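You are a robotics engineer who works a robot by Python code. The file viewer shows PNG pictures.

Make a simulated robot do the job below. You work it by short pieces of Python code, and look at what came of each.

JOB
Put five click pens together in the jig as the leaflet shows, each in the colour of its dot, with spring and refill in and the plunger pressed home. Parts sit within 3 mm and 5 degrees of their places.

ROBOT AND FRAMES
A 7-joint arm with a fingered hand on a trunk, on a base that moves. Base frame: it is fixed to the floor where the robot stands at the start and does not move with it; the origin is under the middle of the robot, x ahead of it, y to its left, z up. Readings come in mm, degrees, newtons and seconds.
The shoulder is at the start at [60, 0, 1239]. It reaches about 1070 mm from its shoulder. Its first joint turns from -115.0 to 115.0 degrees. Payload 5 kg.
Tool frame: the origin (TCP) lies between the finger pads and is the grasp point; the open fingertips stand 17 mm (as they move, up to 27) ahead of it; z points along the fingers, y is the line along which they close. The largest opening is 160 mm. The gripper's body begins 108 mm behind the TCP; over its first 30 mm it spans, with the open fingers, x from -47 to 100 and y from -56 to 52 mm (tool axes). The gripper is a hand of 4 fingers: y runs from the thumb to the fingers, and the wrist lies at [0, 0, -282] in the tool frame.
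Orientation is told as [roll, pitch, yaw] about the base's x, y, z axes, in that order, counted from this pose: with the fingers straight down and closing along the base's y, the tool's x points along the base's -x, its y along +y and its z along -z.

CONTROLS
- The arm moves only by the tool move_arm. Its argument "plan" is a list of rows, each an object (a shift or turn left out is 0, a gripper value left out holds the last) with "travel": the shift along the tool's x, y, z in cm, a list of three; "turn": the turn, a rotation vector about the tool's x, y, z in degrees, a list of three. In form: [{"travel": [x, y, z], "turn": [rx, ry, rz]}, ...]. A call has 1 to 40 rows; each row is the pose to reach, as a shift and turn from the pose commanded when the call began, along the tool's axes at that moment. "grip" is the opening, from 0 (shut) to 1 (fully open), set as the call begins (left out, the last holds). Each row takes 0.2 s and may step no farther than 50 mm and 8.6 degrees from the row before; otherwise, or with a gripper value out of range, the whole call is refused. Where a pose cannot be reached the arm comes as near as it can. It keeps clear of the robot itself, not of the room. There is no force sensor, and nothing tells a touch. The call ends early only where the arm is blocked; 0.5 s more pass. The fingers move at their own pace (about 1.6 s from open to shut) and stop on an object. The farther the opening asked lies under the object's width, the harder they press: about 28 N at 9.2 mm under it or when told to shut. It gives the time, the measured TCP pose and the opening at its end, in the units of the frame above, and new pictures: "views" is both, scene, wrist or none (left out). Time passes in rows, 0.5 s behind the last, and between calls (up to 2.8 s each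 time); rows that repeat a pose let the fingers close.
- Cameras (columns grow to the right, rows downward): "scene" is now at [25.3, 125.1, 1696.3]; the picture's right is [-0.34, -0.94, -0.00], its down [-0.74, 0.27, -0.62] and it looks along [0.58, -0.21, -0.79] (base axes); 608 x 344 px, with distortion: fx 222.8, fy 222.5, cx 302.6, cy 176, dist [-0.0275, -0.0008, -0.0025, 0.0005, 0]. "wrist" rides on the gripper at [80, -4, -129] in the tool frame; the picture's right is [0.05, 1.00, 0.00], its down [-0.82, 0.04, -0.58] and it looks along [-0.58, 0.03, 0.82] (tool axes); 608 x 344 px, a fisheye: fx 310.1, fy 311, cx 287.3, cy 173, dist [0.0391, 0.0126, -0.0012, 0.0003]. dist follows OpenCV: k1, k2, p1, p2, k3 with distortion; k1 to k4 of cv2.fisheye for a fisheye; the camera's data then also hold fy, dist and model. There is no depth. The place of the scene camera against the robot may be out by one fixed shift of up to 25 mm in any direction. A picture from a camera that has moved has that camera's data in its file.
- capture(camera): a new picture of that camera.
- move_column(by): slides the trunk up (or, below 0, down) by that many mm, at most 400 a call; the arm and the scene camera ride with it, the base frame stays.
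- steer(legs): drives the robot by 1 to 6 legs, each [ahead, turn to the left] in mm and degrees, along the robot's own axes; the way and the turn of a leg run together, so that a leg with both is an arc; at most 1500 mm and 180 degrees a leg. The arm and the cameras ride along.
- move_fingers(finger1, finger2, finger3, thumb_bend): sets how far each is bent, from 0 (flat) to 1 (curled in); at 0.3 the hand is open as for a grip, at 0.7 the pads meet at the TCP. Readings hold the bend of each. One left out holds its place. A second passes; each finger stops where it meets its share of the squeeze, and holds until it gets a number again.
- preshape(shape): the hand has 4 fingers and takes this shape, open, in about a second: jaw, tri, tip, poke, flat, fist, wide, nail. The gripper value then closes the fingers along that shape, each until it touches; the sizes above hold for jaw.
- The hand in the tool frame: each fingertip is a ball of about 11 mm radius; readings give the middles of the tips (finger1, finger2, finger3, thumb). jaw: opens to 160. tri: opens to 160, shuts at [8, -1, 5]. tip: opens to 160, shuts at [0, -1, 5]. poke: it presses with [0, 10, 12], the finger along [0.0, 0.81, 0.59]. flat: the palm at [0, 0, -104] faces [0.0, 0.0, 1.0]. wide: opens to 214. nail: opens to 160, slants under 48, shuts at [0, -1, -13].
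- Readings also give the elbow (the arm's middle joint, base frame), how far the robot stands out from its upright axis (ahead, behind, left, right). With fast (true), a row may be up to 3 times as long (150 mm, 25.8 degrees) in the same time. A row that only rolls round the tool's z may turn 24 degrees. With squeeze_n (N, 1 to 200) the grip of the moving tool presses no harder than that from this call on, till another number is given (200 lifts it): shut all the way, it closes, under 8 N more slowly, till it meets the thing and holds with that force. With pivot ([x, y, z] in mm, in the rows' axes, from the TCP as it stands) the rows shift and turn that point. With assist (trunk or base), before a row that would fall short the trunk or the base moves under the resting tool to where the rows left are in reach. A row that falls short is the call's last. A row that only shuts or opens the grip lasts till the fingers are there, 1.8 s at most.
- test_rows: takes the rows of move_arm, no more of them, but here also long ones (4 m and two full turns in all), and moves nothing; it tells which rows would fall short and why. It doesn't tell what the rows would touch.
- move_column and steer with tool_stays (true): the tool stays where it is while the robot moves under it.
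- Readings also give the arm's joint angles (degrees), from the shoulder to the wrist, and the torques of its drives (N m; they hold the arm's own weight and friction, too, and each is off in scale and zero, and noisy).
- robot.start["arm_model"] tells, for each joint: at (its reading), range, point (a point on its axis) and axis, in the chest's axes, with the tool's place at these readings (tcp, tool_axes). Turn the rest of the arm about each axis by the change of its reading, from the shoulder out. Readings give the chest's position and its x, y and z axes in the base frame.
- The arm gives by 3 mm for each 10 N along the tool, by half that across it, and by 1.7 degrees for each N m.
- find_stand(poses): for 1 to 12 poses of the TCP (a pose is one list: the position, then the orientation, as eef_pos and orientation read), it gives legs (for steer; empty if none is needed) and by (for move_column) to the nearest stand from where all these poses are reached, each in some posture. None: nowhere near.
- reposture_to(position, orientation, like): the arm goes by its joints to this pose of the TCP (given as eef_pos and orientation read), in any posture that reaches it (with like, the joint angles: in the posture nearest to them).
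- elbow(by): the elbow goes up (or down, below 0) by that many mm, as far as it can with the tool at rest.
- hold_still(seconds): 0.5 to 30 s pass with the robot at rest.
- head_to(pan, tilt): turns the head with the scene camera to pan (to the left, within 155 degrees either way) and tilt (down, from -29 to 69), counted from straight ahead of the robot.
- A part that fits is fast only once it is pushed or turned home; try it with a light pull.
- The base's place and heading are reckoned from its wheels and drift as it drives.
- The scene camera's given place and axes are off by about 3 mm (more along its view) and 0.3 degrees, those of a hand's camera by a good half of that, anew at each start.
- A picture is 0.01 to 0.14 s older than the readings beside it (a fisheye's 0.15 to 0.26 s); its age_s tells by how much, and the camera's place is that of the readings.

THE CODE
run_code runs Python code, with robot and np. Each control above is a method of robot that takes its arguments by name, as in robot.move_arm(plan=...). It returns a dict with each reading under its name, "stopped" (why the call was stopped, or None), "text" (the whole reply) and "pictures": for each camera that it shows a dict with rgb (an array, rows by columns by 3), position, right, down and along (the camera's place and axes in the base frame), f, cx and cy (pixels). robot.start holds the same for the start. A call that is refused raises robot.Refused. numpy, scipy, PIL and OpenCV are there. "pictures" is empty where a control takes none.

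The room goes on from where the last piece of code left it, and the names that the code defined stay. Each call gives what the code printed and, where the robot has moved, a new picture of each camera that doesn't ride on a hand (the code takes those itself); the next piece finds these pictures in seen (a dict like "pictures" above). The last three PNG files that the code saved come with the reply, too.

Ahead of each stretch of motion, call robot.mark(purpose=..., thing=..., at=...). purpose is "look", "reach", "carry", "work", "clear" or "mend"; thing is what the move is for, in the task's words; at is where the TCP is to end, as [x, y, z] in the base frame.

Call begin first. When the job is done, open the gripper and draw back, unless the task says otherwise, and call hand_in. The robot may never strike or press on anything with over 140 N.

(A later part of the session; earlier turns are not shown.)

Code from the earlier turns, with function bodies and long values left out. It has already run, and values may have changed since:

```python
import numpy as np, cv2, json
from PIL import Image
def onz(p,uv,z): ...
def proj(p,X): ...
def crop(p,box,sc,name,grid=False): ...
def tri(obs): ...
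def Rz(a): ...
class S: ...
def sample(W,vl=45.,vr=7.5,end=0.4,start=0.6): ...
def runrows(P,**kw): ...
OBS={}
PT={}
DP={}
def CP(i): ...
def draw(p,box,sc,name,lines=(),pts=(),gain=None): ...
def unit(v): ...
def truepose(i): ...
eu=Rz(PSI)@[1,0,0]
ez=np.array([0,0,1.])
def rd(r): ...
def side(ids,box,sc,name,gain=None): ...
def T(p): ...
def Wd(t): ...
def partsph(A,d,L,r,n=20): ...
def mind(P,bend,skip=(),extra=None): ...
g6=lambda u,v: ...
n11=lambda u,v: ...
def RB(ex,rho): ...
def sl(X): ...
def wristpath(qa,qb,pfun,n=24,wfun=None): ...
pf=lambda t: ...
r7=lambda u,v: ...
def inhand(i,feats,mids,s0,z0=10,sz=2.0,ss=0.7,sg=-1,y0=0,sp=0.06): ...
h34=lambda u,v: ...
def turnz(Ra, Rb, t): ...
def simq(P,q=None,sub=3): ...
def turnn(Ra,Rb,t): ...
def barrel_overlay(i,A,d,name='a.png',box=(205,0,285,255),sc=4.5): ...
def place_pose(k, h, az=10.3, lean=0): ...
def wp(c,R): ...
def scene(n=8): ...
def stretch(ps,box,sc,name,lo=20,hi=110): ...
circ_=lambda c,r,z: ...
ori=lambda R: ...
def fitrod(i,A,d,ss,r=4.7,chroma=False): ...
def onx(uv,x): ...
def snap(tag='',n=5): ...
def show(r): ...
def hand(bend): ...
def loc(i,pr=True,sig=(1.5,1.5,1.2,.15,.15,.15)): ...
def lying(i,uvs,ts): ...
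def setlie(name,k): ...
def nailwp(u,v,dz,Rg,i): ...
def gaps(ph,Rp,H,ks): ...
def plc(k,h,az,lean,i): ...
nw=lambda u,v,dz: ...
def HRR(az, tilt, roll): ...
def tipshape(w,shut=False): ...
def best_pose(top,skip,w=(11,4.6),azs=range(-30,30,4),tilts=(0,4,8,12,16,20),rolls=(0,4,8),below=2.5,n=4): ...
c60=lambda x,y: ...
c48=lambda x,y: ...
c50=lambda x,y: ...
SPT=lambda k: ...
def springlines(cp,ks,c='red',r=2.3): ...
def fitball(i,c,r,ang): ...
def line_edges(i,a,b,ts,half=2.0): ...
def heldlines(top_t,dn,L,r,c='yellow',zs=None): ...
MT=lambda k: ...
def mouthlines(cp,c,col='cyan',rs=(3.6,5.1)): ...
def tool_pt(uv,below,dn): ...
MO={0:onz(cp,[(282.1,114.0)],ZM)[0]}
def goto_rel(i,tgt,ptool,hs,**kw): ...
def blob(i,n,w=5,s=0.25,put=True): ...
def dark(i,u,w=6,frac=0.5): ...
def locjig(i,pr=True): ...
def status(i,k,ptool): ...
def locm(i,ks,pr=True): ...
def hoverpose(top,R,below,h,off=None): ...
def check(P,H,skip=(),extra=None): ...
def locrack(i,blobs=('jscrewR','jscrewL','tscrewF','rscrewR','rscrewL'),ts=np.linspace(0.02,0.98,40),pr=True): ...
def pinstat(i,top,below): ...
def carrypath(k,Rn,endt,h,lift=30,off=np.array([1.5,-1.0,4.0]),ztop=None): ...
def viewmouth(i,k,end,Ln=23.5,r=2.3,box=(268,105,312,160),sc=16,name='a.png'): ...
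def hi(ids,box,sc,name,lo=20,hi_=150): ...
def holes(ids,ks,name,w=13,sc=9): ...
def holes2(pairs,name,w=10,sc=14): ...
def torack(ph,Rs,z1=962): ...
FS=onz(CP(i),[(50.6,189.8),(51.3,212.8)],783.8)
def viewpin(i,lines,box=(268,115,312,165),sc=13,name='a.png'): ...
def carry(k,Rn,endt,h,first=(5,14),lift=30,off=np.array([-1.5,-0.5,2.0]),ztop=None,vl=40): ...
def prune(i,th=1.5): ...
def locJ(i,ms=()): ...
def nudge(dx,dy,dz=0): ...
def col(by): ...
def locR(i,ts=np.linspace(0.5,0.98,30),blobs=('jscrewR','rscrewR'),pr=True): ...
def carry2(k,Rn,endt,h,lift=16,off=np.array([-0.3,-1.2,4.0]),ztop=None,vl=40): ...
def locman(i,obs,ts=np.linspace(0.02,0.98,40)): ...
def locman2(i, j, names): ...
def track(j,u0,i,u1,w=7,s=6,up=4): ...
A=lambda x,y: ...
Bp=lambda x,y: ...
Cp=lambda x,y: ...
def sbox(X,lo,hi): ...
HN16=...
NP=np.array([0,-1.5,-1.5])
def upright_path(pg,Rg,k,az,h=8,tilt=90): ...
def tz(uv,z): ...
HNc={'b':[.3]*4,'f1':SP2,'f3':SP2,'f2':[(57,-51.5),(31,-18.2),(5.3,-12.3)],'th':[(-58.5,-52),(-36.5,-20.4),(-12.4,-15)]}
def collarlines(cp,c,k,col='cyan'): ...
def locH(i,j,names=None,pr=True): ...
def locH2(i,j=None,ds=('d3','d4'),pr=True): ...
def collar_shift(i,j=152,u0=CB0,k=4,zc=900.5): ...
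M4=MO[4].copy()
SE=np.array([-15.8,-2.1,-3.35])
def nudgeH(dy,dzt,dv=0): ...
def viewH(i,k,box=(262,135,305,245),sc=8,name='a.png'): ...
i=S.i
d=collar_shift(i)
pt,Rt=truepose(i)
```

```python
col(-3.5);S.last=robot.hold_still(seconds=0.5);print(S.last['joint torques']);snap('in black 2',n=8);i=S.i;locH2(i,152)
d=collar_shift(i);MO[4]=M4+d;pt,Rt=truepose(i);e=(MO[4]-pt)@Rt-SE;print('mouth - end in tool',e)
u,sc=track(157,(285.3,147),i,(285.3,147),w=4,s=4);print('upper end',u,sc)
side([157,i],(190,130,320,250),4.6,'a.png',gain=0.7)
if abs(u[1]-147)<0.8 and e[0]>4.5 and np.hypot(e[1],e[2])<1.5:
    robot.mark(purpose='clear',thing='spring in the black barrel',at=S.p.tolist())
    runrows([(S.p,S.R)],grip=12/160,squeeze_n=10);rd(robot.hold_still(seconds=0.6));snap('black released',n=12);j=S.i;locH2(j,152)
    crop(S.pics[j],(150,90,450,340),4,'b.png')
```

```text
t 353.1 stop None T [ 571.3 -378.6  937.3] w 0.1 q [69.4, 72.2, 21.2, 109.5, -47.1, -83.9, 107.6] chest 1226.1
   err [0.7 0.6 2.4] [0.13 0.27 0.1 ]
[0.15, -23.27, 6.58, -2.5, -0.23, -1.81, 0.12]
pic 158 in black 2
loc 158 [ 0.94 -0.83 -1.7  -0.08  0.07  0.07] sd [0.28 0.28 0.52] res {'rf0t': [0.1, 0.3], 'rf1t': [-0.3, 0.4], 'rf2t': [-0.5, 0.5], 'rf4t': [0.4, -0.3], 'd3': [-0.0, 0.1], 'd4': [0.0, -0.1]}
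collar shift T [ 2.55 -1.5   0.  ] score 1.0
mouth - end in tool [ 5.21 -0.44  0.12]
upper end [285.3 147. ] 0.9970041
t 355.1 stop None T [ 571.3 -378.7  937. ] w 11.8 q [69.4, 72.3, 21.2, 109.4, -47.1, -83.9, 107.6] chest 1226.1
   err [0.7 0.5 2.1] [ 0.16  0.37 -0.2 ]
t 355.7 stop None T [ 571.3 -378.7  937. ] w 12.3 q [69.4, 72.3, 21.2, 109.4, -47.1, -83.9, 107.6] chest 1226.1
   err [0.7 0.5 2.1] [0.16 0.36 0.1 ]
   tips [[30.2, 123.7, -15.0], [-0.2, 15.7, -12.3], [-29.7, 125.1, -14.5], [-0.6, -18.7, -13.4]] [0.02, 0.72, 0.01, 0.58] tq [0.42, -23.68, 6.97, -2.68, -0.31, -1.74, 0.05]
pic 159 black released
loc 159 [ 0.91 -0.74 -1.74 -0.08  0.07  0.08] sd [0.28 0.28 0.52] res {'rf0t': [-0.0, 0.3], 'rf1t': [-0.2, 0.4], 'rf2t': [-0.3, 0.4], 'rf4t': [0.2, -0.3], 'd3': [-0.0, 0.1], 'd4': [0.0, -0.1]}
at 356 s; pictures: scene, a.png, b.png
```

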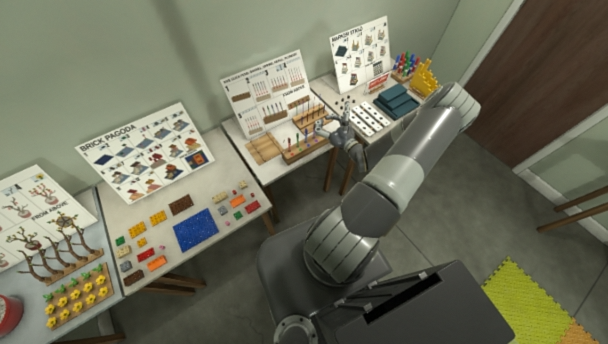

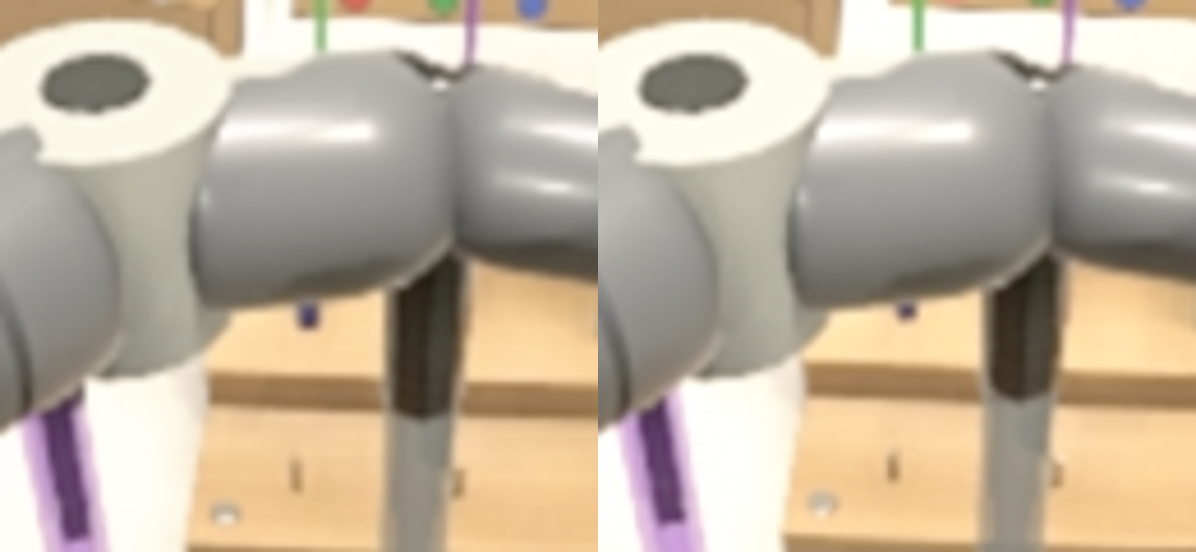

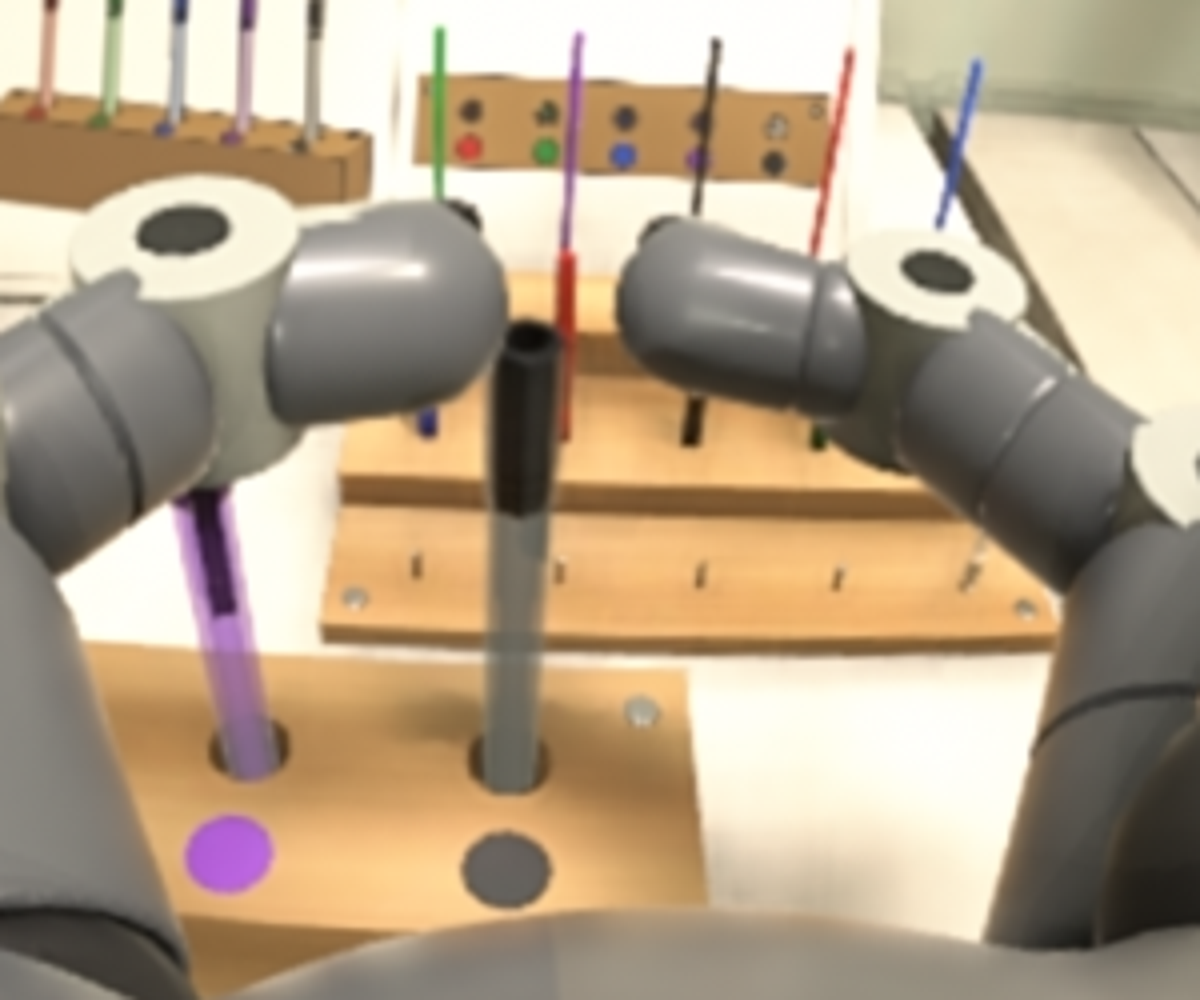

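```python
MO[4]=M4+collar_shift(159)
side([138,140],(95,0,155,120),7,'a.png',gain=1.3)
for j in (138,140): print(j,proj(CP(j),FS).round(1))
dF=unit(FS[1]-FS[0]);azF=np.degrees(np.arctan2(dF[1],dF[0]));print(azF)
GF=(FS[0]+FS[1])/2+dF*4
for mis in (-10,0,8,14,20):
    for tl in (-4,0):
        for ro in (-5,-7):
            R=Rz(azF+mis)@Rz(-0)@HRR(0,tl,ro);p=GF*[1,1,0]+ez*781.5-R@NP
            g=gaps(p,R,HN16,['table','jig','tray','leaflet','bar0','bar1','rack1','rf0','pl0']);g2=gaps(p,R,HNc,['tray','leaflet']);print(mis,tl,ro,{k:v for k,v in g.items() if v[0]<15},{k:v for k,v in g2.items() if v[0]<15})
```

```text
collar shift T [ 0.51 -0.33  0.  ] score 1.0
138 [[142.8   2.6]
 [135.   26.6]]
140 [[110.5  89. ]
 [106.7 109.1]]
144.4375755539555
-10 -4 -5 {'table': (-0.4, 'thtip'), 'jig': (9.3, 'thprox'), 'tray': (6.2, 'f2tip'), 'leaflet': (-9.6, 'f3tip'), 'bar0': (5.4, 'cam')} {'tray': (-9.1, 'f1tip'), 'leaflet': (-3.7, 'f3tip')}
-10 -4 -7 {'table': (-1.2, 'thtip'), 'jig': (8.0, 'thprox'), 'tray': (7.2, 'f2tip'), 'leaflet': (-6.7, 'f3tip'), 'bar0': (1.1, 'cam')} {'tray': (-5.5, 'f1tip'), 'leaflet': (-1.7, 'f3tip')}
-10 0 -5 {'table': (-0.4, 'thtip'), 'jig': (11.3, 'thprox'), 'tray': (6.7, 'f2tip'), 'leaflet': (-11.2, 'f3tip'), 'bar0': (5.0, 'cam')} {'tray': (-7.0, 'f1tip'), 'leaflet': (-4.8, 'f3tip')}
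-10 0 -7 {'table': (-1.1, 'thtip'), 'jig': (10.0, 'thprox'), 'tray': (7.7, 'f2tip'), 'leaflet': (-8.4, 'f3tip'), 'bar0': (0.6, 'cam')} {'tray': (-3.4, 'f1tip'), 'leaflet': (-2.8, 'f3tip')}
0 -4 -5 {'table': (-0.4, 'thtip'), 'tray': (4.2, 'f2tip'), 'leaflet': (-1.1, 'f3tip'), 'bar0': (-9.8, 'cam')} {'tray': (-9.1, 'f1tip'), 'leaflet': (2.6, 'f3tip')}
0 -4 -7 {'table': (-1.2, 'thtip'), 'jig': (14.9, 'thprox'), 'tray': (5.3, 'f2tip'), 'leaflet': (1.6, 'f3tip'), 'bar0': (-13.9, 'cam'), 'bar1': (12.4, 'palm')} {'tray': (-5.5, 'f1tip'), 'leaflet': (4.6, 'f3tip')}
0 0 -5 {'table': (-0.4, 'thtip'), 'tray': (4.5, 'f2tip'), 'leaflet': (-2.9, 'f3tip'), 'bar0': (-7.0, 'cam')} {'tray': (-7.0, 'f1tip'), 'leaflet': (1.5, 'f3tip')}
0 0 -7 {'table': (-1.1, 'thtip'), 'tray': (5.7, 'f2tip'), 'leaflet': (-0.2, 'f3tip'), 'bar0': (-10.6, 'cam')} {'tray': (-3.4, 'f1tip'), 'leaflet': (3.4, 'f3tip')}
8 -4 -5 {'table': (-0.4, 'thtip'), 'tray': (3.1, 'f2tip'), 'leaflet': (7.7, 'f3tip'), 'bar0': (-18.0, 'cam'), 'bar1': (12.5, 'cam')} {'tray': (-9.1, 'f1tip'), 'leaflet': (9.4, 'f3tip')}
8 -4 -7 {'table': (-1.2, 'thtip'), 'tray': (4.1, 'f2tip'), 'leaflet': (10.4, 'f3tip'), 'bar0': (-19.3, 'cam'), 'bar1': (8.1, 'cam')} {'tray': (-5.5, 'f1tip'), 'leaflet': (11.3, 'f3tip')}
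8 0 -5 {'table': (-0.4, 'thtip'), 'tray': (3.4, 'f2tip'), 'leaflet': (5.9, 'f3tip'), 'bar0': (-10.0, 'cam'), 'bar1': (12.1, 'cam')} {'tray': (-7.0, 'f1tip'), 'leaflet': (8.3, 'f3tip')}
8 0 -7 {'table': (-1.1, 'thtip'), 'tray': (4.4, 'f2tip'), 'leaflet': (8.5, 'f3tip'), 'bar0': (-10.6, 'cam'), 'bar1': (7.5, 'cam')} {'tray': (-3.4, 'f1tip'), 'leaflet': (10.2, 'f3tip')}
14 -4 -5 {'table': (-0.4, 'thtip'), 'tray': (2.5, 'f2tip'), 'bar0': (-14.7, 'cam'), 'bar1': (4.5, 'cam')} {'tray': (-9.1, 'f1tip')}
14 -4 -7 {'table': (-1.2, 'thtip'), 'tray': (3.5, 'f2tip'), 'bar0': (-12.7, 'cam'), 'bar1': (0.1, 'cam')} {'tray': (-5.5, 'f1tip')}
14 0 -5 {'table': (-0.4, 'thtip'), 'tray': (2.7, 'f2tip'), 'leaflet': (13.6, 'f3tip'), 'bar0': (-6.2, 'cam'), 'bar1': (4.5, 'cam')} {'tray': (-7.0, 'f1tip'), 'leaflet': (14.4, 'f3tip')}
14 0 -7 {'table': (-1.1, 'thtip'), 'tray': (3.7, 'f2tip'), 'bar0': (-4.7, 'cam'), 'bar1': (0.1, 'cam')} {'tray': (-3.4, 'f1tip')}
20 -4 -5 {'table': (-0.4, 'thtip'), 'tray': (2.1, 'f2tip'), 'bar0': (-12.7, 'cam'), 'bar1': (-3.4, 'cam')} {'tray': (-9.1, 'f1tip')}
20 -4 -7 {'table': (-1.2, 'thtip'), 'tray': (3.1, 'f2tip'), 'bar0': (-13.3, 'cam'), 'bar1': (-7.5, 'cam')} {'tray': (-5.5, 'f1tip')}
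20 0 -5 {'table': (-0.4, 'thtip'), 'tray': (2.3, 'f2tip'), 'bar0': (-4.3, 'cam'), 'bar1': (-3.9, 'cam')} {'tray': (-7.0, 'f1tip')}
20 0 -7 {'table': (-1.1, 'thtip'), 'tray': (3.3, 'f2tip'), 'bar0': (-4.6, 'cam'), 'bar1': (-8.2, 'cam')} {'tray': (-3.4, 'f1tip')}
at 356 s; pictures: a.png
```

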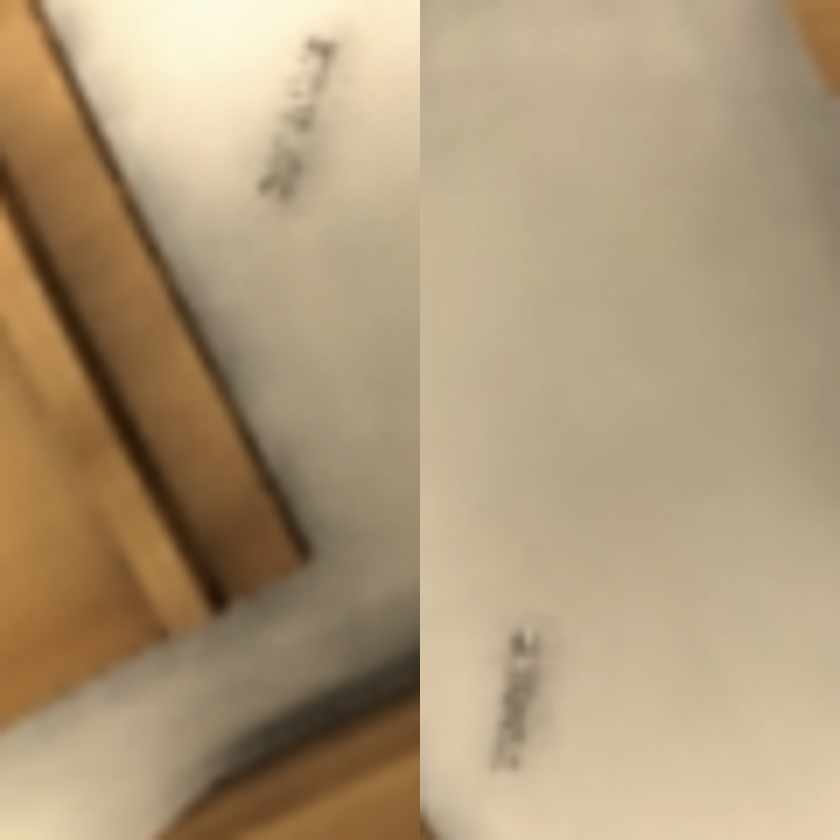

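```python
E=[]
FSa=np.array([tri([(CP(138),(140.3,5.2)),(CP(140),(109.6,89.8)),(CP(117),(50.6,189.8))])[0],tri([(CP(138),(134.0,27.5)),(CP(140),(106.8,108.8)),(CP(117),(51.3,212.8))])[0]]);print(T(FSa))
FS=FSa.copy();FS[:,2]=783.8;dF=unit(FS[1]-FS[0]);azF=np.degrees(np.arctan2(dF[1],dF[0]));print(azF)
obs=['jig','tray','leaflet','bar0','bar1','bar2','rack1','rack2','rf0','pl0']
out=[]
for fl in (0,180):
    GF=(FS[0]+FS[1])/2+dF*(4 if fl==0 else -4)
    for mis in range(-24,25,4):
        for tl in (-5,0,5,10,15,20):
            for ro in (-3,-5,-7):
                R=HRR(azF+fl+mis,tl,ro);p=GF*[1,1,0]+ez*781.5-R@NP
                g=gaps(p,R,HN16,obs);m=min(g,key=lambda k:g[k][0]);t=gaps(p,R,HN16,['table'])['table'];out.append((g[m][0],m,g[m][1],fl,mis,tl,ro,t))
out.sort(key=lambda x:-x[0])
for o_ in out[:22]: print(o_)
```

```text
[[ 682.42 -228.25  779.85]
 [ 665.32 -213.18  782.41]]
148.92107089926026
(3.6, 'tray', 'f2tip', 0, 4, 10, -7, (-1.3, 'thtip'))
(3.4, 'leaflet', 'f3tip', 0, 4, 15, -7, (-1.6, 'thtip'))
(3.1, 'tray', 'f2tip', 0, 8, 10, -7, (-1.3, 'thtip'))
(3.1, 'tray', 'f2tip', 0, 8, 15, -7, (-1.6, 'thtip'))
(3.0, 'tray', 'f2tip', 0, 8, 20, -7, (-1.9, 'thtip'))
(2.7, 'tray', 'f2tip', 0, 12, 15, -7, (-1.6, 'thtip'))
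(2.6, 'tray', 'f2tip', 0, 4, 10, -5, (-0.6, 'thtip'))
(2.6, 'tray', 'f2tip', 0, 12, 10, -7, (-1.3, 'thtip'))
(2.6, 'tray', 'f2tip', 0, 12, 20, -7, (-1.9, 'thtip'))
(2.3, 'bar0', 'cam', 0, 8, 5, -7, (-1.2, 'thtip'))
(2.3, 'tray', 'f2tip', 0, 16, 10, -7, (-1.3, 'thtip'))
(2.2, 'tray', 'f2tip', 0, 8, 10, -5, (-0.6, 'thtip'))
(2.2, 'tray', 'f2tip', 0, 16, 15, -7, (-1.6, 'thtip'))
(2.2, 'tray', 'f2tip', 0, 16, 20, -7, (-1.9, 'thtip'))
(2.1, 'tray', 'f2tip', 0, 8, 15, -5, (-0.8, 'thtip'))
(1.9, 'tray', 'f2tip', 0, 20, 10, -7, (-1.3, 'thtip'))
(1.9, 'tray', 'f2tip', 0, 20, 15, -7, (-1.6, 'thtip'))
(1.8, 'tray', 'f2tip', 0, 12, 15, -5, (-0.8, 'thtip'))
(1.7, 'bar0', 'cam', 0, 8, 5, -5, (-0.4, 'thtip'))
(1.7, 'tray', 'f2tip', 0, 12, 10, -5, (-0.6, 'thtip'))
(1.7, 'tray', 'f2tip', 0, 20, 20, -7, (-1.9, 'thtip'))
(1.7, 'tray', 'f2tip', 0, 24, 10, -7, (-1.3, 'thtip'))
at 356 s; pictures: none, as the robot has not moved
```

```python
FS=onz(CP(138),[(140.3,5.2),(134.0,27.5)],783.8);print(T(FS),T(onz(CP(140),[(109.6,89.8),(106.8,108.8)],783.8)))
dF=unit(FS[1]-FS[0]);azF=np.degrees(np.arctan2(dF[1],dF[0]));print(azF)
GF=(FS[0]+FS[1])/2+dF*4
for mis in (3,6,9):
    for tl in (7,9,11):
        R=HRR(azF+mis,tl,-6);p=GF*[1,1,0]+ez*781.5-R@NP
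        G=[gaps(p+ez*h,R,HN16,['tray','leaflet','bar0','bar1','jig']) for h in (0,10,20,30,40,50)];print(mis,tl,{k:min(g[k] for g in G) for k in G[0]})
def viaR(a0,t0,r0,a1,t1,r1,s,ea=1.,et=1.): return HRR(a0+(a1-a0)*s**ea,t0+(t1-t0)*(1-(1-s)**et),r0+(r1-r0)*s)
azg=azF+6;Rg=HRR(azg,9,-6);pg=GF*[1,1,0]+ez*781.5-Rg@NP
a=T(S.p);b=T(pg)
W=[(S.p+ez*25-eu*4,S.R)]
for s,(fu,fv,z) in zip((.15,.35,.55,.75,.92),((0.05,.08,1000),(.25,.25,1020),(.55,.5,1010),(.85,.8,985),(1,.97,955))):
    W.append((Wd([a[0]+(b[0]-a[0])*fu,a[1]+(b[1]-a[1])*fv,z]),viaR(10,90,0,azg,9,-6,s,1.25,1.8)))
W+=[(pg+ez*120,Rg),(pg+ez*50,Rg),(pg+ez*15,Rg)]
P=sample(W,vl=40,vr=8,end=0.3);check(P,HN16,n=1) if False else check(P,HN16);print(simq(P).round())
```

```text
[[ 681.97 -229.22  783.8 ]
 [ 665.16 -213.2   783.8 ]] [[ 682.88 -231.13  783.8 ]
 [ 665.78 -214.89  783.8 ]]
146.6883401312785
3 7 {'tray': (3.6, 'f2tip'), 'leaflet': (1.7, 'f3tip'), 'bar0': (2.5, 'cam'), 'bar1': (13.8, 'cam'), 'jig': (26.3, 'thprox')}
3 9 {'tray': (3.7, 'f2tip'), 'leaflet': (0.9, 'f3tip'), 'bar0': (7.1, 'cam'), 'bar1': (13.9, 'cam'), 'jig': (27.7, 'thprox')}
3 11 {'tray': (3.7, 'f2tip'), 'leaflet': (0.1, 'f3tip'), 'bar0': (11.9, 'cam'), 'bar1': (14.6, 'cam'), 'jig': (29.1, 'thprox')}
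6 7 {'tray': (3.2, 'f2tip'), 'leaflet': (5.2, 'f3tip'), 'bar0': (3.9, 'cam'), 'bar1': (10.5, 'cam'), 'jig': (29.2, 'thprox')}
6 9 {'tray': (3.2, 'f2tip'), 'leaflet': (4.4, 'f3tip'), 'bar0': (8.7, 'cam'), 'bar1': (11.1, 'cam'), 'jig': (30.7, 'thprox')}
6 11 {'tray': (3.3, 'f2tip'), 'leaflet': (3.6, 'f3tip'), 'bar0': (13.6, 'cam'), 'bar1': (12.4, 'cam'), 'jig': (32.1, 'thprox')}
9 7 {'tray': (2.9, 'f2tip'), 'leaflet': (8.9, 'f3tip'), 'bar0': (5.8, 'cam'), 'bar1': (7.4, 'cam'), 'jig': (32.2, 'thprox')}
9 9 {'tray': (2.9, 'f2tip'), 'leaflet': (8.1, 'f3tip'), 'bar0': (10.7, 'cam'), 'bar1': (8.7, 'cam'), 'jig': (33.7, 'thprox')}
9 11 {'tray': (2.9, 'f2tip'), 'leaflet': (7.3, 'f3tip'), 'bar0': (15.6, 'cam'), 'bar1': (10.5, 'cam'), 'jig': (35.2, 'thprox')}
q range [  14.   42.   -2.   68. -156.  -83.  108.] [ 70.  68.  22. 115. -47. -60. 165.] max step [ 4.1  8.5  2.8  4.2 10.   6.7  8.7]
26 rows; nearest: [(11.2, 'bar3', 'thmid', 0), (11.8, 'leaflet', 'f3tip', 25), (12.6, 'bar0', 'cam', 25), (13.9, 'bar1', 'cam', 25)]
every row is in reach
[[  70.   68.   22.  113.  -47.  -83.  108.]
 [  67.   59.   19.  115.  -51.  -76.  113.]
 [  64.   53.   17.  114.  -58.  -70.  119.]
 [  60.   49.   14.  113.  -67.  -65.  127.]
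 [  56.   45.   11.  110.  -77.  -62.  135.]
 [  52.   43.    8.  106.  -87.  -61.  144.]
 [  48.   42.    6.  102.  -96.  -63.  151.]
 [  44.   42.    4.   98. -103.  -65.  157.]
 [  40.   42.    2.   94. -109.  -67.  161.]
 [  37.   43.    1.   90. -115.  -69.  163.]
 [  33.   44.   -0.   86. -120.  -71.  165.]
 [  30.   45.   -1.   83. -124.  -73.  165.]
 [  26.   46.   -2.   81. -128.  -75.  165.]
 [  24.   47.   -2.   79. -132.  -75.  163.]
 [  21.   48.   -2.   77. -135.  -75.  160.]
 [  19.   48.   -2.   76. -138.  -75.  156.]
 [  17.   49.   -2.   76. -142.  -74.  151.]
 [  15.   50.   -1.   75. -144.  -73.  146.]
 [  14.   50.   -0.   75. -147.  -72.  141.]
 [  14.   51.    1.   74. -149.  -72.  135.]
 [  14.   53.    2.   74. -152.  -71.  128.]
 [  14.   56.    3.   73. -154.  -68.  121.]
 [  14.   60.    3.   72. -155.  -65.  117.]
 [  14.   64.    3.   70. -156.  -62.  117.]
 [  14.   67.    2.   69. -156.  -61.  116.]
 [  14.   68.    2.   68. -156.  -60.  116.]]
at 356 s; pictures: scene
```

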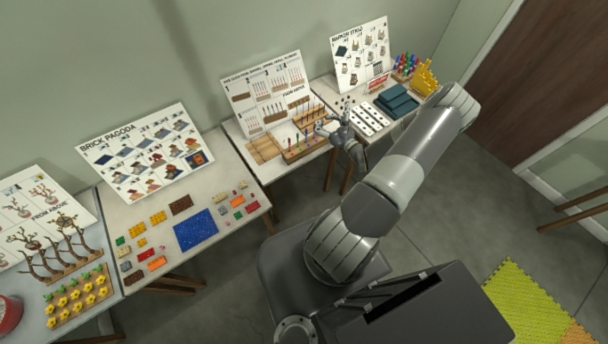

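```python
azg=azF+7.5;Rg=HRR(azg,9,-6);pg=GF*[1,1,0]+ez*781.5-Rg@NP
a=T(S.p);b=T(pg)
W=[(S.p+ez*25-eu*4,S.R)]
for s,(fu,fv,z) in zip((.15,.35,.55,.75,.92),((0.05,.08,1000),(.25,.25,1020),(.55,.5,1010),(.85,.8,985),(1,.97,955))):
    W.append((Wd([a[0]+(b[0]-a[0])*fu,a[1]+(b[1]-a[1])*fv,z]),viaR(10,90,0,azg,9,-6,s,1.25,1.8)))
W+=[(pg+ez*120,Rg),(pg+ez*38,Rg)]
P=sample(W,vl=40,vr=8,end=0.3);check(P,HN16)
robot.mark(purpose='mend',thing='fallen spring for the green pen',at=pg.tolist())
runrows(P,grip=16/160,squeeze_n=30);rd(robot.hold_still(seconds=0.6));snap('over fallen',n=10);i=S.i;DP[i]=np.zeros(6)
draw(S.pics[i],(0,0,608,344),2,'b.png',pts=[(proj(CP(i),PT[n]),'blue') for n in ['rscrewL','rscrewR','jscrewL','jscrewR','tscrewF','tscrewB','d0','d1','d2','d3','d4','h0','h1','h2','h3','h4','rackFL','rf0t','pl0b','pl1b','rf0b','rf1b']]+[(proj(CP(i),FS),'red')])
```

```text
q range [  14.   42.   -2.   69. -156.  -83.  108.] [ 70.  68.  22. 115. -47. -62. 165.] max step [4.  8.4 2.8 4.1 9.8 6.5 8.6]
26 rows; nearest: [(11.1, 'bar3', 'thmid', 0), (14.0, 'bar4', 'thtip', 0), (24.8, 'bar1', 'cam', 25), (25.1, 'leaflet', 'f3tip', 25)]
every row is in reach
t 361.9 stop None T [ 672.9 -213.2  821.3] w 15.3 q [5.2, 66.3, -11.7, 69.5, -139.0, -64.2, 106.7] chest 1225.6
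   err [0.8 4.  3.1] [0.44 0.18 0.21]
t 362.5 stop None T [ 672.9 -212.9  821.8] w 15.3 q [5.1, 66.2, -11.7, 69.6, -139.0, -64.1, 106.6] chest 1225.5
   err [0.7 4.2 3.6] [0.31 0.13 0.13]
   tips [[30.2, 123.7, -15.0], [0.0, 17.7, -12.3], [-29.7, 125.1, -14.5], [0.5, -19.7, -13.4]] [0.02, 0.71, 0.01, 0.57] tq [0.63, -31.8, -2.54, -9.46, 0.17, -0.18, 0.1]
pic 160 over fallen
at 362 s; pictures: scene, b.png
```

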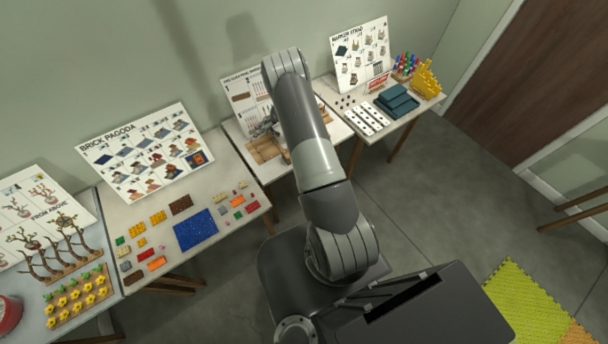

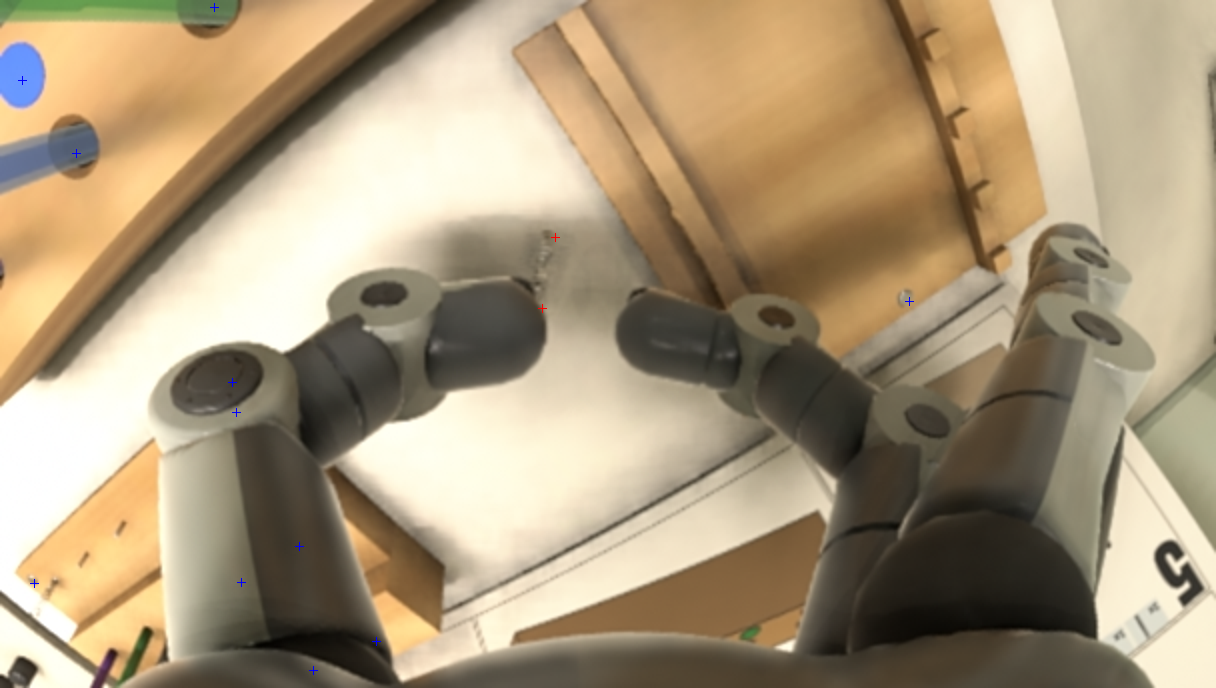

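```python
i=160
OBS[(i,'tscrewB')]=(452.6,148.6,0.6);OBS[(i,'h2')]=(36.7,72.8,0.7);OBS[(i,'d2')]=(10.5,37.,0.7);OBS[(i,'rscrewR')]=(16.3,289.7,1.0);loc(i)
o=Image.new('RGB',(1200,800))
o.paste(draw(S.pics[i],(245,100,305,180),10,'a.png',gain=1.0,pts=[(proj(CP(i),FS),'red')]),(0,0))
o.paste(draw(S.pics[i],(0,0,120,100),5,'a.png',lines=sum([mouthlines(CP(i),PT[n],rs=(7.45,)) for n in ('h1','h2','d2')],[])),(600,0))
o.paste(draw(S.pics[i],(437,133,467,163),10,'a.png',lines=mouthlines(CP(i),PT['tscrewB'],rs=(2.9,))),(600,500))
o.paste(draw(S.pics[i],(2,275,32,305),10,'a.png',lines=mouthlines(CP(i),PT['rscrewR'],rs=(2.9,))),(900,500));o.save('a.png')
```

```text
loc 160 [1.75 0.59 1.17 0.01 0.02 0.06] sd [0.28 0.37 0.38] res {'tscrewB': [0.3, -0.1], 'h2': [0.3, 0.5], 'd2': [-0.2, -0.1], 'rscrewR': [-0.5, -0.2]}
at 362 s; pictures: a.png
```

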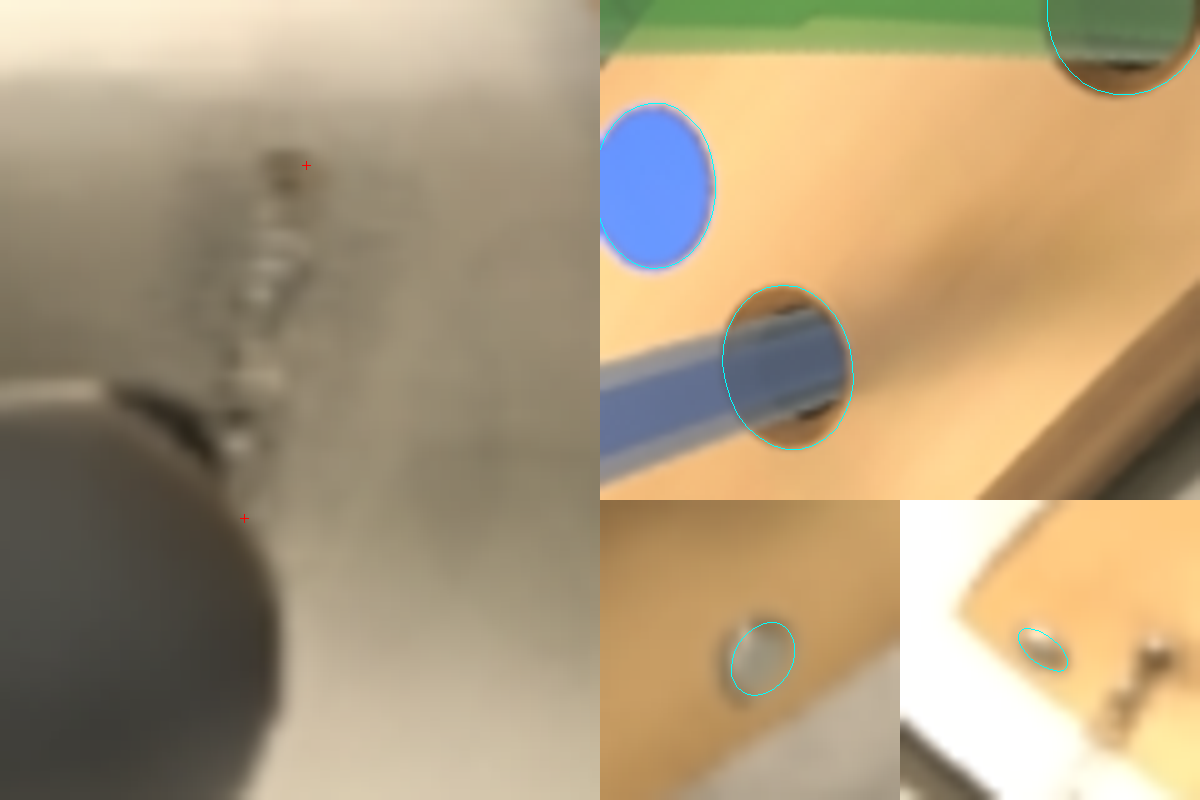

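```python
i=160;E2=onz(CP(i),[(273.7,115.8),(268.3,144.0)],783.8);dF=unit(E2[0]-E2[1]);print(T(E2),np.degrees(np.arctan2(dF[1],dF[0])),azg)
GF=E2[0]-dF*5.8
P=goto_rel(i,GF*[1,1,0]+ez*781.5,NP,[26,15,8,3.0])
pt,Rt=truepose(i);print(gaps(P[-1][0]+pt-S.p-ez*3,Rt,HN16,['tray','table','leaflet','bar0','bar1']))
runrows(P);rd(robot.hold_still(seconds=0.5));snap('nails at fallen',n=10);i=S.i;locH(i,160)
pt,Rt=truepose(i);print(T(pt+Rt@NP),((E2-pt)@Rt).round(1))
draw(S.pics[i],(240,110,340,200),9,'a.png',gain=0.8,pts=[(proj(CP(i),[E2[0],E2[0]-dF*22.3]),'red')])
draw(S.pics[i],(0,0,608,344),2,'b.png',pts=[(proj(CP(i),PT[n]),'blue') for n in ['rscrewR','tscrewB','h1','h2','d2']])
```

```text
[[ 664.48 -213.87  783.8 ]
 [ 677.62 -226.77  783.8 ]] 145.8424157986539 154.1883401312785
{'tray': (3.0, 'f2tip'), 'table': (-1.0, 'thtip'), 'leaflet': (8.4, 'f3tip'), 'bar0': (8.4, 'cam'), 'bar1': (7.9, 'cam')}
t 363.6 stop None T [ 667.5 -216.8  783. ] w 15.3 q [6.3, 70.3, -10.7, 67.9, -140.0, -61.1, 105.0] chest 1226.0
   err [0.  2.9 4.7] [0.39 0.32 0.23]
t 364.1 stop None T [ 667.4 -217.   783.1] w 15.3 q [6.3, 70.3, -10.7, 68.0, -140.0, -61.0, 104.9] chest 1226.0
   err [-0.1  2.7  4.8] [0.4  0.09 0.11]
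   tips [[30.2, 123.7, -15.0], [0.0, 17.7, -12.3], [-29.7, 125.1, -14.5], [0.5, -19.7, -13.4]] [0.02, 0.71, 0.01, 0.57] tq [0.27, -31.63, -2.19, -9.18, 0.28, -0.23, 0.03]
pic 161 nails at fallen
loc 161 [ 0.  0. -0.  0. -0. -0.] sd [1.5 1.5 1.2] res {}
[ 666.87 -219.37  783.24] [[  5.1   1.6  -0.9]
 [-12.8  -1.1  -4.1]]
at 364 s; pictures: scene, a.png, b.png
```

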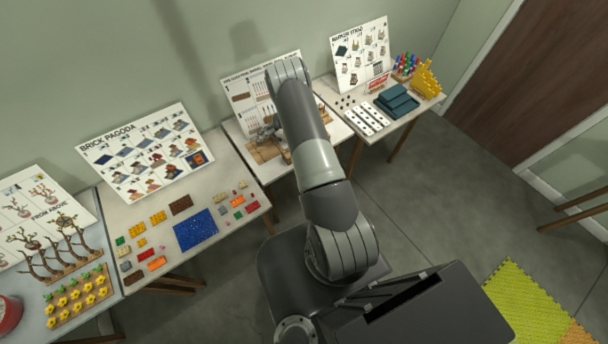

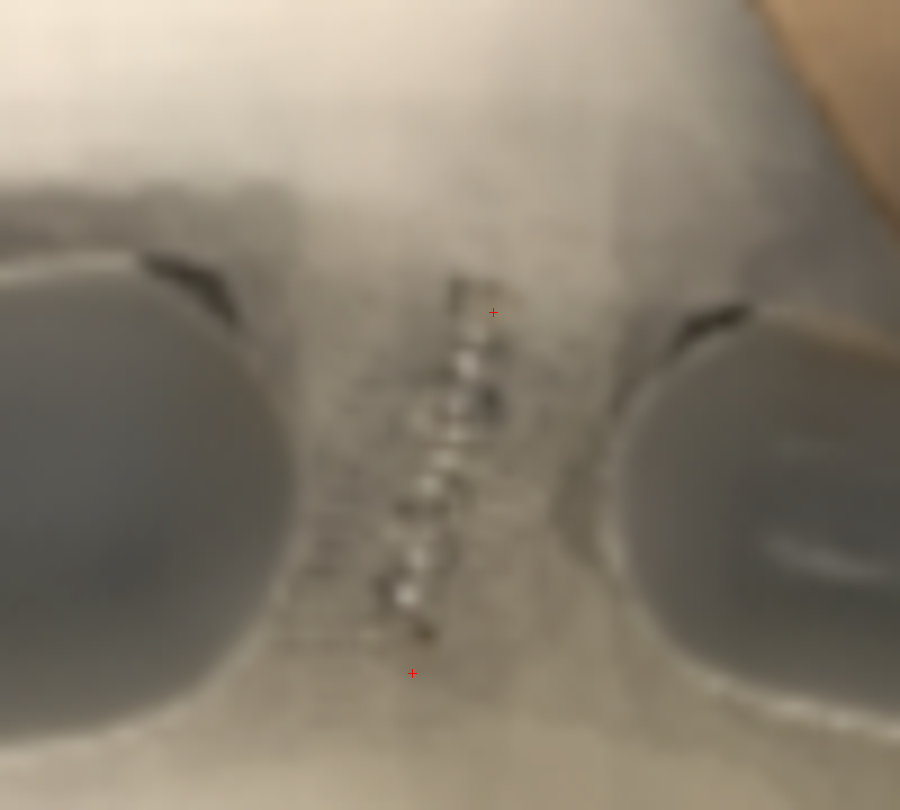

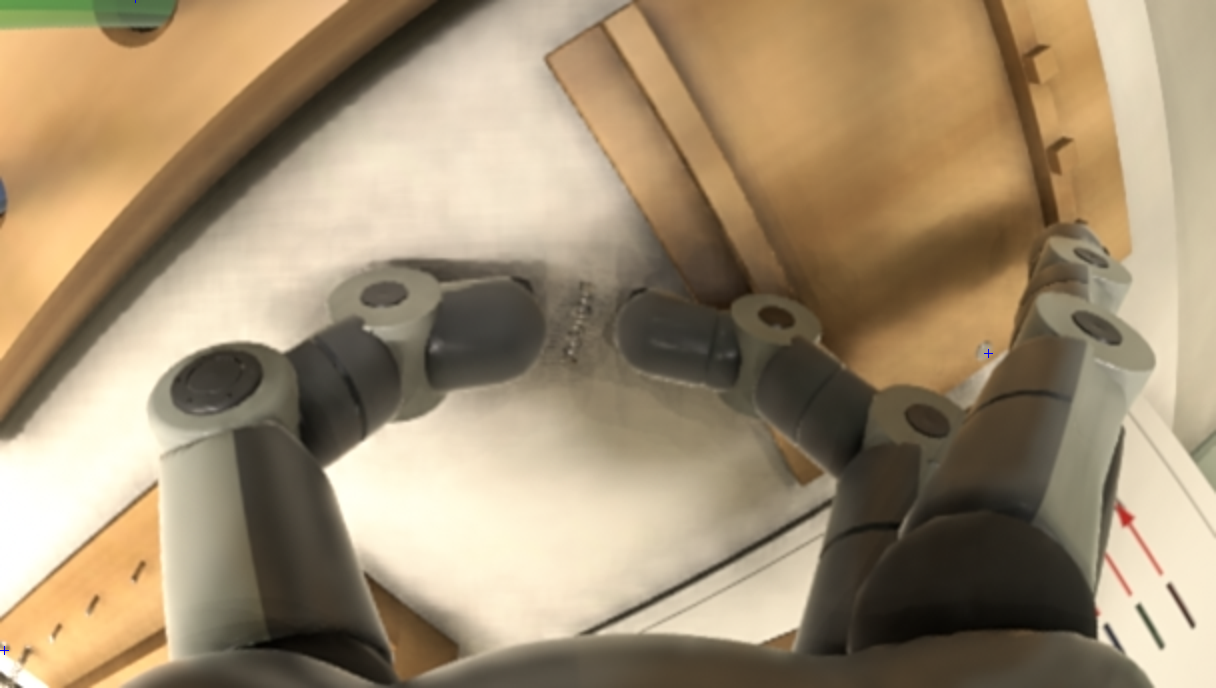

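```python
d=S.R@np.array([1.3,0.8,0])*[1,1,0]
runrows([(S.p+d-ez*2.5,S.R),(S.p+d-ez*4.4,S.R)]);print(S.last['fingertips'],S.last['joint torques']);snap('nails down',n=6);DP[S.i]=DP[160].copy()
r=runrows([(S.p,S.R)],grip=0,squeeze_n=5);rd(robot.hold_still(seconds=0.5));snap('nails shut 2',n=8);i=S.i;DP[i]=DP[160].copy()
side([i-1,i],(255,125,325,205),8.5,'a.png',gain=0.8)
```

```text
t 364.8 stop None T [ 665.6 -218.1  781.1] w 15.7 q [6.2, 70.4, -10.8, 68.0, -140.0, -60.8, 104.9] chest 1226.5
   err [-0.8  0.1  7.2] [0.31 0.13 0.13]
[[30.2, 123.7, -15.0], [0.0, 17.7, -12.3], [-29.7, 125.1, -14.5], [-0.4, -20.1, -15.2]] [0.25, -29.22, -1.53, -8.61, 0.36, 0.05, 0.14]
pic 162 nails down
t 366.1 stop None T [ 665.8 -216.8  781.1] w 0.0 q [6.2, 70.5, -10.8, 68.0, -139.9, -60.7, 104.8] chest 1226.4
   err [-0.9  1.4  7.2] [0.31 0.13 0.13]
t 366.6 stop None T [ 667.9 -215.7  780.9] w 0.0 q [6.4, 70.3, -10.5, 68.1, -139.7, -60.4, 104.2] chest 1226.5
   err [1.  2.9 7. ] [ 0.76 -0.3   0.13]
   tips [[30.0, 111.6, -4.1], [-0.5, 8.4, -11.0], [-30.4, 111.9, -3.8], [0.4, -12.3, -13.9]] [0.14, 0.75, 0.11, 0.85] tq [1.76, -28.4, -2.82, -7.25, -0.36, -0.34, 0.22]
pic 163 nails shut 2
at 367 s; pictures: scene, a.png
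```

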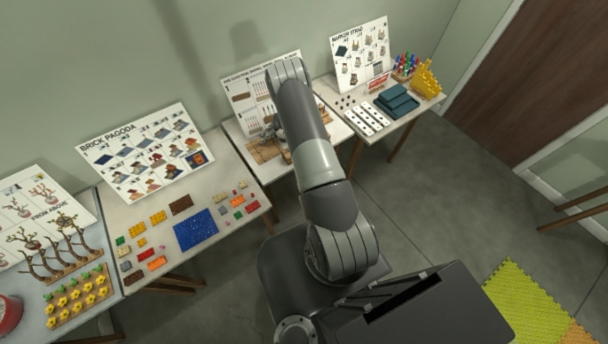

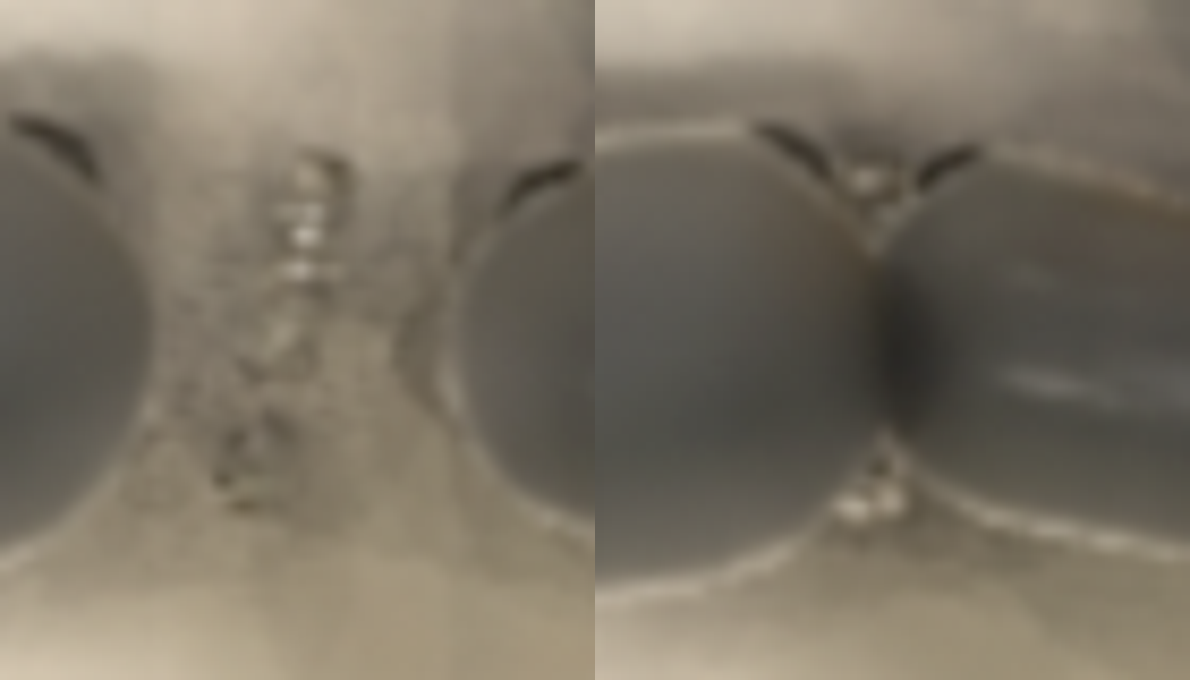

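```python
robot.mark(purpose='carry',thing='spring into the green barrel',at=(MO[1]+ez*10).tolist())
runrows([(S.p+ez*h,S.R) for h in (6,13,21,32,45)]);rd(robot.hold_still(seconds=0.5));snap('nails lifted 2',n=12);i=S.i;DP[i]=DP[160].copy()
side([i-1,i],(265,125,315,205),11,'a.png',gain=0.8);crop(S.pics[i],(0,0,608,344),2,'b.png')
```

```text
t 368.1 stop None T [ 666.6 -216.5  824.4] w 0.0 q [5.3, 65.4, -11.9, 71.1, -139.0, -63.3, 105.6] chest 1226.4
   err [-0.1  1.9  5.5] [0.31 0.13 0.13]
t 368.6 stop None T [ 666.8 -216.3  824.2] w 0.0 q [5.3, 65.5, -11.9, 71.0, -139.0, -63.4, 105.7] chest 1226.4
   err [0.  2.1 5.3] [0.31 0.13 0.13]
   tips [[30.0, 109.8, -3.7], [-0.5, 8.4, -11.0], [-30.4, 110.3, -3.8], [0.4, -12.3, -13.9]] [0.14, 0.75, 0.15, 0.85] tq [0.5, -30.39, -1.76, -9.41, 0.25, -0.32, 0.15]
pic 164 nails lifted 2
at 369 s; pictures: scene, a.png, b.png
```

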